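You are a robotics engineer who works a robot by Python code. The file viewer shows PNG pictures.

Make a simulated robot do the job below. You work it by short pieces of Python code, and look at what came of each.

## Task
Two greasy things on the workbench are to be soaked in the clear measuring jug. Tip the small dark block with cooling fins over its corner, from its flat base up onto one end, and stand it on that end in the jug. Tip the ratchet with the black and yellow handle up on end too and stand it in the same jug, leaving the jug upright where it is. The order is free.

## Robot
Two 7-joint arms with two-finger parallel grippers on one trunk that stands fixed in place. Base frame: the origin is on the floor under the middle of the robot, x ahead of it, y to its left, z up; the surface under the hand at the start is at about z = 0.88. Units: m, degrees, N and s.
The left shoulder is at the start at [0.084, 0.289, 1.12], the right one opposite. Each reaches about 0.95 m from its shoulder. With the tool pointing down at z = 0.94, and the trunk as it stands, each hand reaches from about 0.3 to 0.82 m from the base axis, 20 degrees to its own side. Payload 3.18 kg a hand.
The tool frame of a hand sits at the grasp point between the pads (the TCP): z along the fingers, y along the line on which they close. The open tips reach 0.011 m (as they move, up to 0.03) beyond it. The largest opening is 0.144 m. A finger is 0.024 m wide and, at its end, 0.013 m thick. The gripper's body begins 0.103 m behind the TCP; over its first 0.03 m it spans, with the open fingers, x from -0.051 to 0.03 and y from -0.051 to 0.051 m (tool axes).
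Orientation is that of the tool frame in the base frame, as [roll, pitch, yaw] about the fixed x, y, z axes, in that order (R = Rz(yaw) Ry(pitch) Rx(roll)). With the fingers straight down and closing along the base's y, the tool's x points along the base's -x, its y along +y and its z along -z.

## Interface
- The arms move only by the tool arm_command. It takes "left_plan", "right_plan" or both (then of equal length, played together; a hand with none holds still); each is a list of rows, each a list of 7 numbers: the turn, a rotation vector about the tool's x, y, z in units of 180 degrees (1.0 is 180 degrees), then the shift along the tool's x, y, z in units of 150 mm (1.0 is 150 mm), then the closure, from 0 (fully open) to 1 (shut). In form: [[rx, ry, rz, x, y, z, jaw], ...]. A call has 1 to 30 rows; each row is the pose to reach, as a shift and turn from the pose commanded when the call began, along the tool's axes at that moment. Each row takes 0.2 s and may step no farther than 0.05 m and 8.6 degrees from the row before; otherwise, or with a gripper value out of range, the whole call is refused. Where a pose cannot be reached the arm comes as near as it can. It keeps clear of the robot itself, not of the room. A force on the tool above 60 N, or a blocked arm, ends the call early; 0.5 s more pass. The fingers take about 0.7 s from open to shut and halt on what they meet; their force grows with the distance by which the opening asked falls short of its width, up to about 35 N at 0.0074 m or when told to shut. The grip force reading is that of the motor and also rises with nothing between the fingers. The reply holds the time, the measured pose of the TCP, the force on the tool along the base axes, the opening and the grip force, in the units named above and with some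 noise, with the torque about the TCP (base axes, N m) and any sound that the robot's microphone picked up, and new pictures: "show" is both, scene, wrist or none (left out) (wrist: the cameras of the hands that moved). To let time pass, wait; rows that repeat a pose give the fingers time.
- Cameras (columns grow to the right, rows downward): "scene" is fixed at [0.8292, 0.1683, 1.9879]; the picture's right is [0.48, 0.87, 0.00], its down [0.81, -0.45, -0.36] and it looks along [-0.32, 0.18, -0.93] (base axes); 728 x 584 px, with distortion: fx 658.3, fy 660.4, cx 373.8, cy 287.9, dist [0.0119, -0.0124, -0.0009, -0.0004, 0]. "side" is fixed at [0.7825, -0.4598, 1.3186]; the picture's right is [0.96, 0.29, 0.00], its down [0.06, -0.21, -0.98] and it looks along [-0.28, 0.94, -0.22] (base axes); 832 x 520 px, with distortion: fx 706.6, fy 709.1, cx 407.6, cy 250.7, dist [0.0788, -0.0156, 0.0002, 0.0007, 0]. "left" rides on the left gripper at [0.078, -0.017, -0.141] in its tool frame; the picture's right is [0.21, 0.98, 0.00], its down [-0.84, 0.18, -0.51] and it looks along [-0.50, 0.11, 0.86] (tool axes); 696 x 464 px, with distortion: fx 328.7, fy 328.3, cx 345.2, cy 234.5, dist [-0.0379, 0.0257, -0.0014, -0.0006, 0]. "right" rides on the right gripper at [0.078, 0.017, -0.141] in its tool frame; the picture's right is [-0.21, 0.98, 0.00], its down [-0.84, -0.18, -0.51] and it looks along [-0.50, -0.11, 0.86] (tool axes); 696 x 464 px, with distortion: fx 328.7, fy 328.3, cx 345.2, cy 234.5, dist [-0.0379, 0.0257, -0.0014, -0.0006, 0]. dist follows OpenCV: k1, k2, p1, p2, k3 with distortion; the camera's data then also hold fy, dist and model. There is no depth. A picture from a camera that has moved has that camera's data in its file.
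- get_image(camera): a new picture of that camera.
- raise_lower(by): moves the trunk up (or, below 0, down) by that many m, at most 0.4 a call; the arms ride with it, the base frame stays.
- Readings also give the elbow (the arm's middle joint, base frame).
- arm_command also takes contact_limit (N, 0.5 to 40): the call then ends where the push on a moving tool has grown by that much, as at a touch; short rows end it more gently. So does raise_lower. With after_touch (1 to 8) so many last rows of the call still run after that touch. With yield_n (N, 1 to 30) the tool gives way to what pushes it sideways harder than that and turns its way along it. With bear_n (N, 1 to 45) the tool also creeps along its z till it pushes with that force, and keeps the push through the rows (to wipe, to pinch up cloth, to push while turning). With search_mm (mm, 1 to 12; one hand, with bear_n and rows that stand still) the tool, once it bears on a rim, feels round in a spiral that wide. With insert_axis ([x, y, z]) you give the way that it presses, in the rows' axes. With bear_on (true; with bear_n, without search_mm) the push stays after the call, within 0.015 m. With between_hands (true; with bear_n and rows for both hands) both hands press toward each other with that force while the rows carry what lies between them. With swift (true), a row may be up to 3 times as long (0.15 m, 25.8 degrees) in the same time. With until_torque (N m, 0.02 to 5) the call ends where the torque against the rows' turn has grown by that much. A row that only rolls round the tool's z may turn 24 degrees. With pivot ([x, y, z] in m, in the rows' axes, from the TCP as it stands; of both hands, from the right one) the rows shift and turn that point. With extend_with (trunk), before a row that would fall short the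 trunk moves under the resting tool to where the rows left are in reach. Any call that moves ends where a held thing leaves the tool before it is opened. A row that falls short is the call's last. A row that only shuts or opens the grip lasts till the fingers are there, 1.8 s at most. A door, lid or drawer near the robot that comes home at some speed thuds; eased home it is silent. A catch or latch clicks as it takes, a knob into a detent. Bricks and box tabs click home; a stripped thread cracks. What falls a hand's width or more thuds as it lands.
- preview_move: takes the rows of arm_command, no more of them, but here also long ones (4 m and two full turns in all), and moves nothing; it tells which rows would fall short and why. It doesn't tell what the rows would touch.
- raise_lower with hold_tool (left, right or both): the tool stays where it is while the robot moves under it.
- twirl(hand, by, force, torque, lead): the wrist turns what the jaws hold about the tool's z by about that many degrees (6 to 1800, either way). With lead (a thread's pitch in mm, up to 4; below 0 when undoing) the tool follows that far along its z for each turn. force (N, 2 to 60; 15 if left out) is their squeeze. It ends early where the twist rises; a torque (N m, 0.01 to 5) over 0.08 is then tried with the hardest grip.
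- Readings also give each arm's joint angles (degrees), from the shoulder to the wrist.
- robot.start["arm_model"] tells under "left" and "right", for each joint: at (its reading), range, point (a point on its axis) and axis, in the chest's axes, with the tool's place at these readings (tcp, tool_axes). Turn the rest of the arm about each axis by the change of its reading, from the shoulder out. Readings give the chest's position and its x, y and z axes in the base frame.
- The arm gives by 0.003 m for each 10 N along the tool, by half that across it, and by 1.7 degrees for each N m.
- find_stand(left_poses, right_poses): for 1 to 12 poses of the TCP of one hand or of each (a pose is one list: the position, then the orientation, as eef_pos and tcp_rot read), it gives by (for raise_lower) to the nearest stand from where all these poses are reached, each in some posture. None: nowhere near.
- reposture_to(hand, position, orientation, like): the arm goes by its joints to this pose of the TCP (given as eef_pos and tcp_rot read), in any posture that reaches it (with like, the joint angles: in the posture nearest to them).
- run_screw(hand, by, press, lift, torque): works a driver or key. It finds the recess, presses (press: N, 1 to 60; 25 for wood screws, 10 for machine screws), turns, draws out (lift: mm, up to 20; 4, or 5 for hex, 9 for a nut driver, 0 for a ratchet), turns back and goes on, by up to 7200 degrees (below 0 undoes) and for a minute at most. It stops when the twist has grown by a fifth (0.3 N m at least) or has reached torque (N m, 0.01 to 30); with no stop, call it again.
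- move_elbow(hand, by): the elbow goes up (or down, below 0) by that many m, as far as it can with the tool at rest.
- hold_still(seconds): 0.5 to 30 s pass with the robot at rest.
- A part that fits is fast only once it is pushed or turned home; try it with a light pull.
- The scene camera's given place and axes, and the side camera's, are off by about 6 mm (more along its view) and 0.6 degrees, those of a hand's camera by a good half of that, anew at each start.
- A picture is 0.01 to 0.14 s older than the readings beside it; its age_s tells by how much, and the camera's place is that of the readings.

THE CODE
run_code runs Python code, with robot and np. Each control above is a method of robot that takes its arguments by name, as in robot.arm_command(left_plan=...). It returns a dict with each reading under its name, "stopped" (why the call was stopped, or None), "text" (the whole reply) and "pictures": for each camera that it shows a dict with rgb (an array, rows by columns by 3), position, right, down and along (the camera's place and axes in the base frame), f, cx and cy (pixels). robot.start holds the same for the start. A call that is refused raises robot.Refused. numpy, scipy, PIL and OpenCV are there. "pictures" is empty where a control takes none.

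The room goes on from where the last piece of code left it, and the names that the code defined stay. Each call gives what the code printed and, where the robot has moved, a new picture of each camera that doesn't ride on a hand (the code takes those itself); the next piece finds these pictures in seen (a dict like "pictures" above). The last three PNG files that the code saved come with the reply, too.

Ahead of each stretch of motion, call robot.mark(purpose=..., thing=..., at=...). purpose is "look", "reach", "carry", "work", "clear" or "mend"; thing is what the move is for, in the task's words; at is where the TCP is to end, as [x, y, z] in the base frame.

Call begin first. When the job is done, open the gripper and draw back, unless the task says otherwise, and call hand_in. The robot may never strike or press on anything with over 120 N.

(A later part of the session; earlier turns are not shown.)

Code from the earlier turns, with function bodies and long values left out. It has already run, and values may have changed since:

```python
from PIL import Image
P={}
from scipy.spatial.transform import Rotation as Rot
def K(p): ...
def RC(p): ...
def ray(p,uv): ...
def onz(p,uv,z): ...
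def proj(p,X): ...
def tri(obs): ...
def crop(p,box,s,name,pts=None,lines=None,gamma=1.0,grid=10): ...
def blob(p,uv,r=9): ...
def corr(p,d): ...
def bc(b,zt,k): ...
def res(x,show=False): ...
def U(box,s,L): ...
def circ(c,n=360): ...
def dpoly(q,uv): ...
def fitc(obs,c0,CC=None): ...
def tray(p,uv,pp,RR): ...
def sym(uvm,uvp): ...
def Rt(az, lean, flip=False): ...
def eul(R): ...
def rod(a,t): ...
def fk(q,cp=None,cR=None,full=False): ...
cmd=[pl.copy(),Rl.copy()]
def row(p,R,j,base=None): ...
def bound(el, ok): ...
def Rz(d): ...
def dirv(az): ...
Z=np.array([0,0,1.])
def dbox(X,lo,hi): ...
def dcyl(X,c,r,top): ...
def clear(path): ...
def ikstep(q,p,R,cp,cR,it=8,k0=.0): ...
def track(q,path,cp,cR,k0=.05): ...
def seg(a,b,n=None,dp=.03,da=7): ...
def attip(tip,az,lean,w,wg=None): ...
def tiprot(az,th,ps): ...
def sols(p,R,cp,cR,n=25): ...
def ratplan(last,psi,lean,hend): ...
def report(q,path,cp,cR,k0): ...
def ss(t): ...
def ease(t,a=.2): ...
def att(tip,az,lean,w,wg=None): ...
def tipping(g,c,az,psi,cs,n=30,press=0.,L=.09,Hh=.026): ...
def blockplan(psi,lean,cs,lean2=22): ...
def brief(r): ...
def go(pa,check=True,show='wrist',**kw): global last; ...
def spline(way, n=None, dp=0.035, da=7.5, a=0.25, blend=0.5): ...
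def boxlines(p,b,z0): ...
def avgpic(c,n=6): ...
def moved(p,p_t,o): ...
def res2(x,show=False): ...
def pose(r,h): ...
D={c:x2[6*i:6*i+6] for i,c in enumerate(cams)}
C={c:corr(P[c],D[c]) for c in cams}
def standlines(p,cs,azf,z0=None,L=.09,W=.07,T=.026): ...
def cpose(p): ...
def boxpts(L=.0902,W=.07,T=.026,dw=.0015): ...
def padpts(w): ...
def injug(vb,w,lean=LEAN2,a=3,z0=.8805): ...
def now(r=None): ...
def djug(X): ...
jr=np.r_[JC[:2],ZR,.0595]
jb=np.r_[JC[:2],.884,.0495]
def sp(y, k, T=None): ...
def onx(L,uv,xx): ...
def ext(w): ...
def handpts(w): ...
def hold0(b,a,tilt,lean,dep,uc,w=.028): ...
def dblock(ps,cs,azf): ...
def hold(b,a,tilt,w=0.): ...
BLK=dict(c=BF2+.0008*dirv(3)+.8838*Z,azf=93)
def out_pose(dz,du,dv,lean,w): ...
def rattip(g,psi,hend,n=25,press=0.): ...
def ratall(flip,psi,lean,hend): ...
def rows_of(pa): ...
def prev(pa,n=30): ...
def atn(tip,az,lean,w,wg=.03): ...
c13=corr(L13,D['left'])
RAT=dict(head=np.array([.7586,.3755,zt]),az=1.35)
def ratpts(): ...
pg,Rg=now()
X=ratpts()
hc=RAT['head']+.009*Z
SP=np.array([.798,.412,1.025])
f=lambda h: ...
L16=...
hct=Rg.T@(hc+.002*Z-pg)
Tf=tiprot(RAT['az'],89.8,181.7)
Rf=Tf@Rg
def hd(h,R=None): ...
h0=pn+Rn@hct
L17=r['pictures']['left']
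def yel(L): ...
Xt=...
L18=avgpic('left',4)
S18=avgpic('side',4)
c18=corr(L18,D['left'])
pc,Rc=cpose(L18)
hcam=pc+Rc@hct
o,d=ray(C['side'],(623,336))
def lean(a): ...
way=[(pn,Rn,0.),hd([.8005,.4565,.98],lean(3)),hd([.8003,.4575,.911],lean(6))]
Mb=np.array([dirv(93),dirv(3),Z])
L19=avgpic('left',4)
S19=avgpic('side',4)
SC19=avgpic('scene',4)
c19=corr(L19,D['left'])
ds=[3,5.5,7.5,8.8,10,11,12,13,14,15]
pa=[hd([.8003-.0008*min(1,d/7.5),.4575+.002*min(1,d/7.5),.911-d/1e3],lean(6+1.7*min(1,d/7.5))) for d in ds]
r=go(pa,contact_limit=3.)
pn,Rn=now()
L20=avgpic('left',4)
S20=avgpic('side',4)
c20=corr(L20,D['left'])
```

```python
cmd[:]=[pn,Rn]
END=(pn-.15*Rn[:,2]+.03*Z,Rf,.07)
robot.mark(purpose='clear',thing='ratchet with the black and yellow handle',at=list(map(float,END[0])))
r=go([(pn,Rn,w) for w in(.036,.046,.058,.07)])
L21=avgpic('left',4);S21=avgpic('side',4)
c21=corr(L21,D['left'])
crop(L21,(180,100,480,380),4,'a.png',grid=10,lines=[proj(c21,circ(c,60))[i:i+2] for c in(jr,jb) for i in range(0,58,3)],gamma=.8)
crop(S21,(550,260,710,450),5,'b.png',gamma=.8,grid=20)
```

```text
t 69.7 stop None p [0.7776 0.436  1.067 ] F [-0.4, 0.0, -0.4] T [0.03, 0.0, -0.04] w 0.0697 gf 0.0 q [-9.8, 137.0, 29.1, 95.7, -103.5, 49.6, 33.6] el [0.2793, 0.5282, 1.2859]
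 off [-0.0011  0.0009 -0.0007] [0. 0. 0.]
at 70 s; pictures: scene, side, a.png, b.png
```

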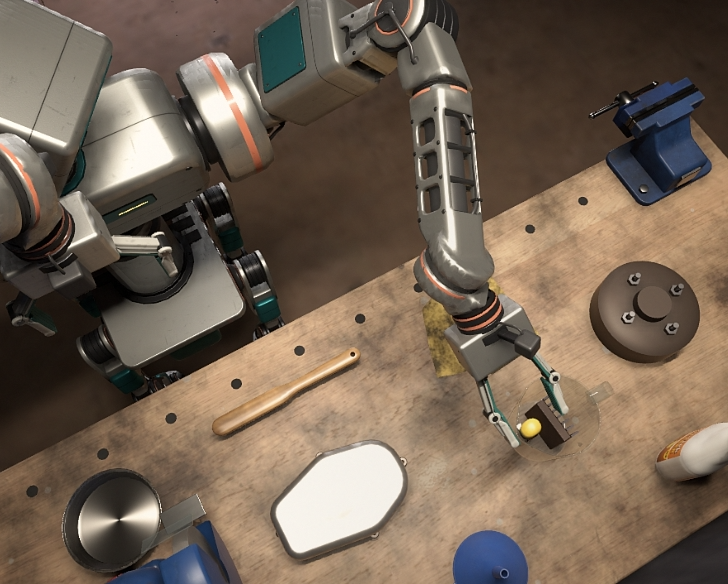

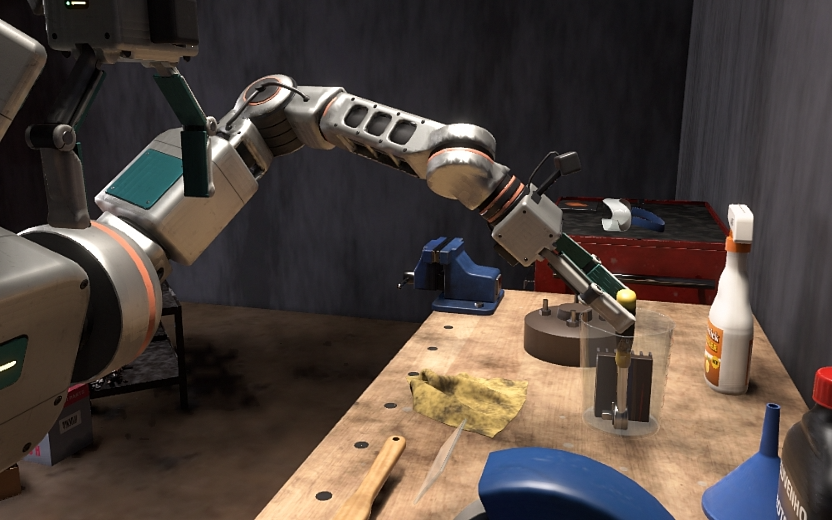

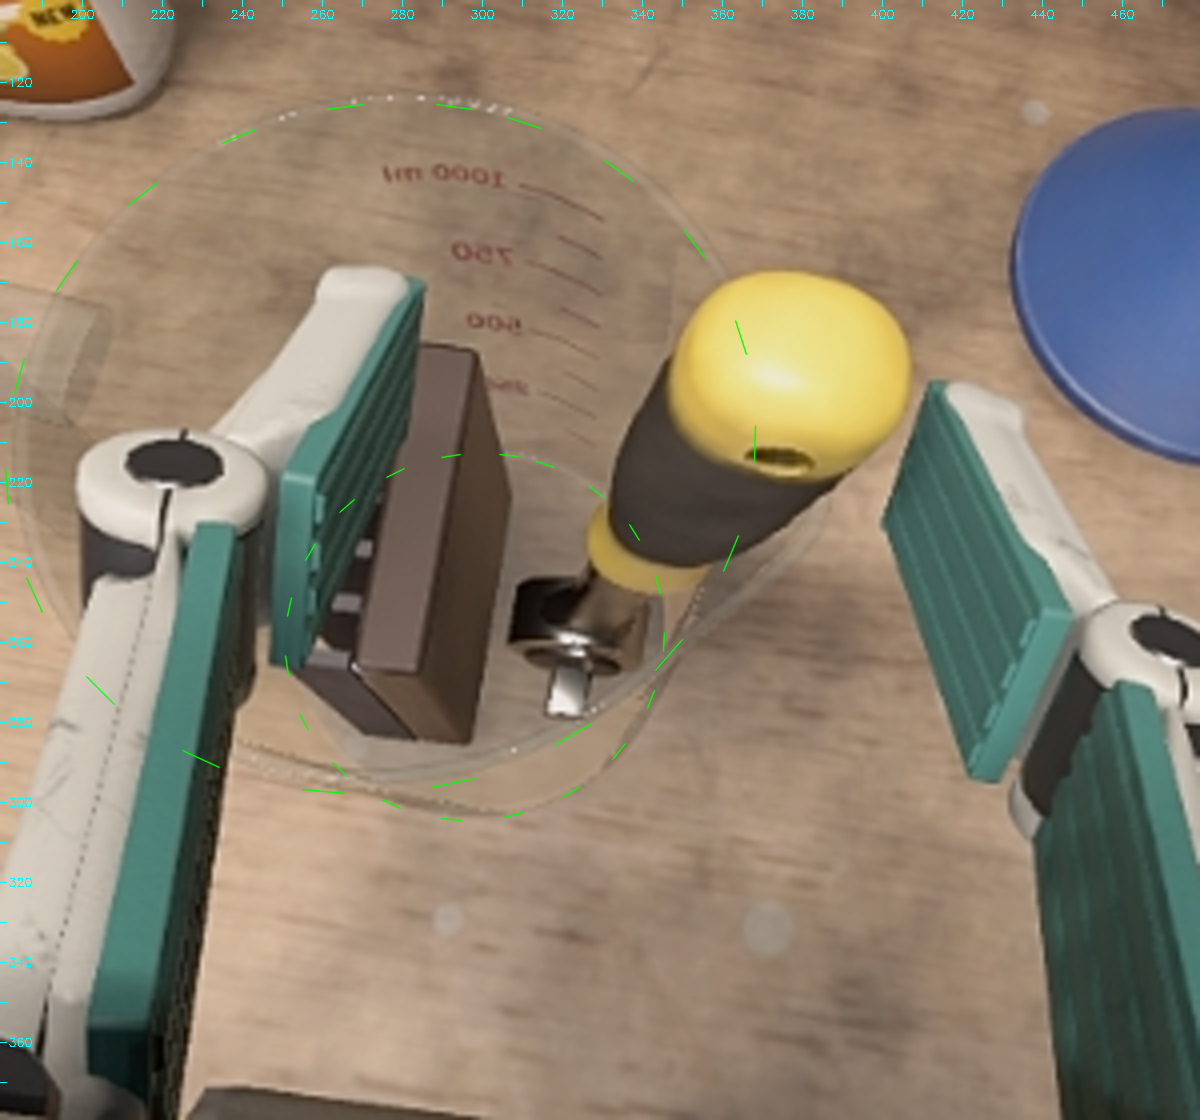

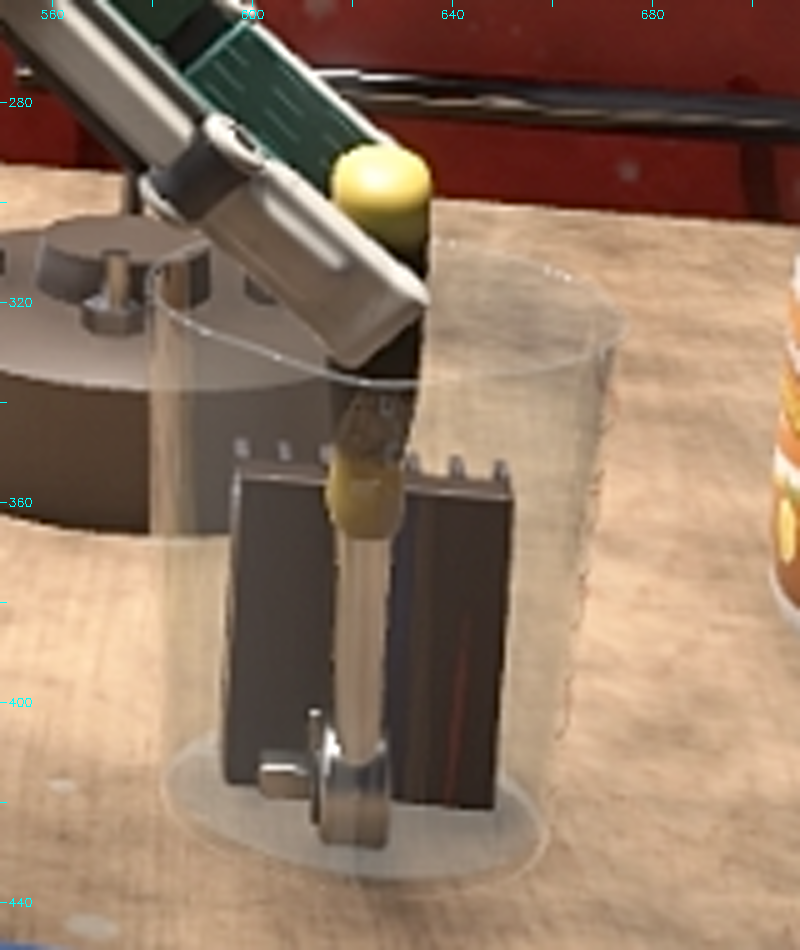

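```python
END=(pn-.17*Rn[:,2]+.02*Z,Rn,.144)
robot.mark(purpose='clear',thing='ratchet with the black and yellow handle',at=list(map(float,END[0])))
pa=spline([(pn,Rn,.075),END],n=9)
print([float(clear([x_])['jug']) for x_ in pa])
r=go(pa)
L22=avgpic('left',4);S22=avgpic('side',4);SC22=avgpic('scene',4)
crop(L22,(200,80,500,360),4,'a.png',grid=20,gamma=.8)
crop(S22,(550,260,710,450),5,'b.png',gamma=.8,grid=20)
d=np.abs(SC22['rgb'].astype(int)-P['scene']['rgb'].astype(int)).max(2)
Image.fromarray(np.clip(d*4,0,255).astype(np.uint8)).save('c.png')
```

```text
[0.0292, 0.0437, 0.0612, 0.0826, 0.108, 0.1355, 0.1638, 0.1834, 0.19]
t 72.0 stop None p [0.6527 0.4142 1.2002] F [0.2, -0.3, 0.9] T [0.0, 0.0, 0.02] w 0.142 gf 0.2 q [14.7, 134.3, 29.0, 105.9, -96.3, 69.1, 21.2] el [0.1693, 0.5381, 1.32]
 off [-0.0004  0.0001 -0.    ] [ 0.26 -0.12 -0.1 ]
at 72 s; pictures: scene, side, a.png, b.png, c.png
```

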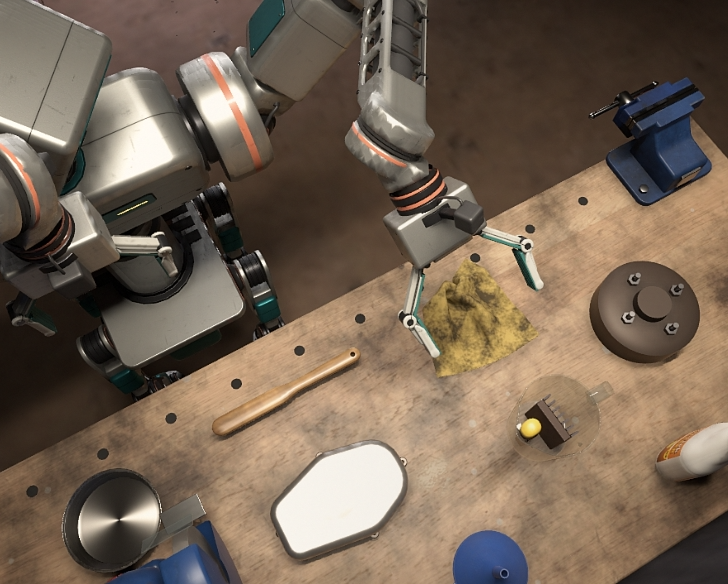

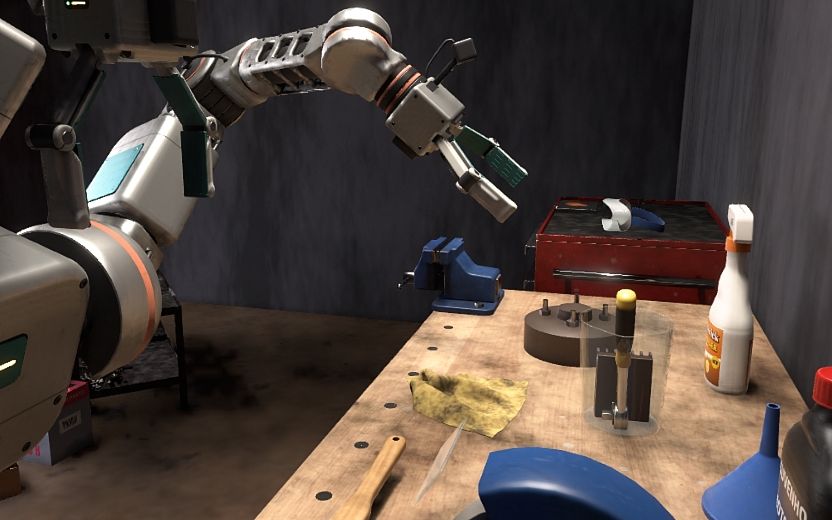

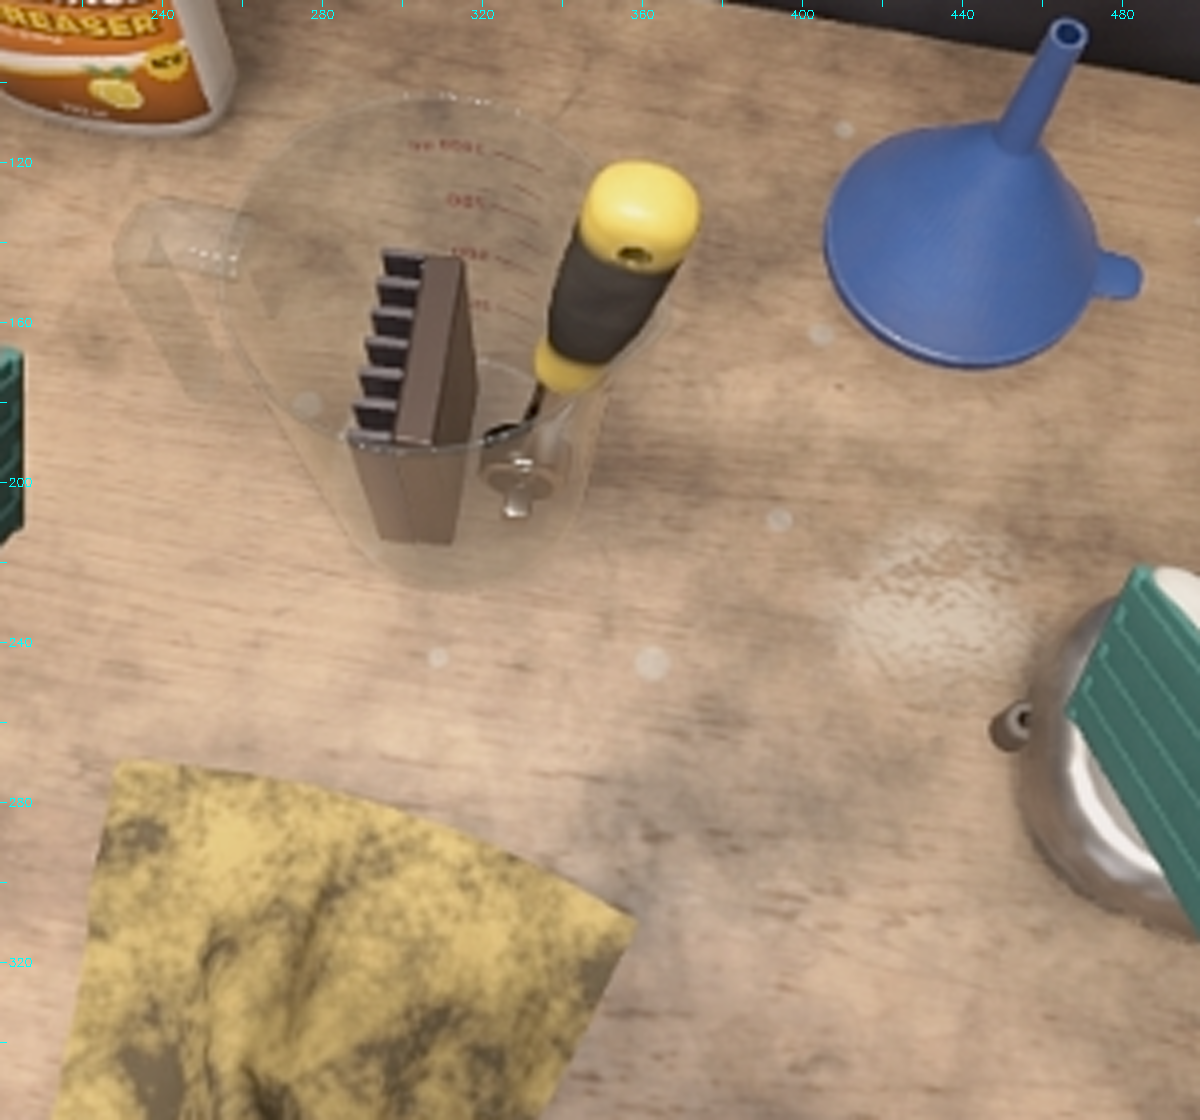

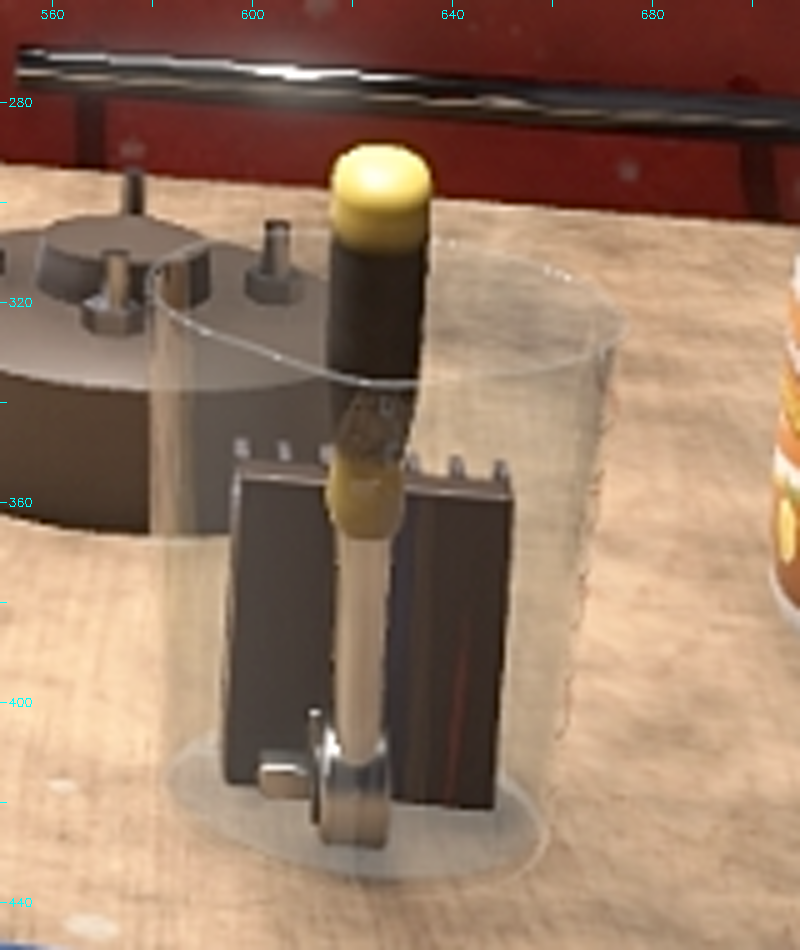

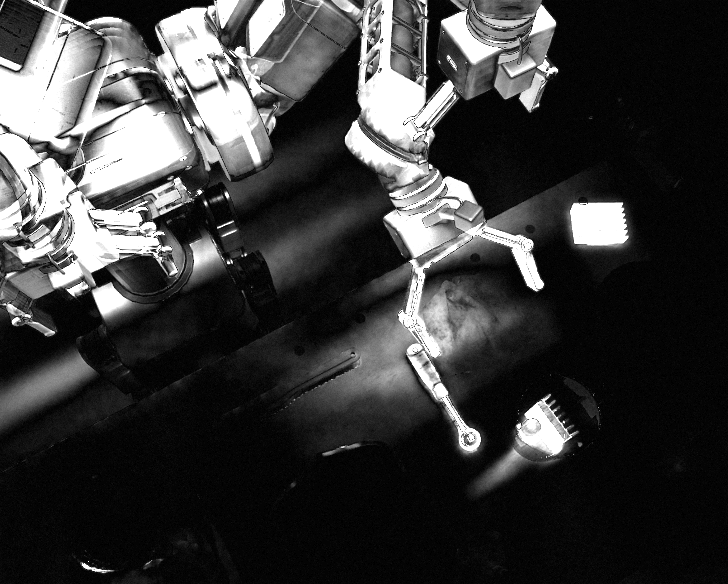

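Request:
hand_in()

```text
Handed in.
```

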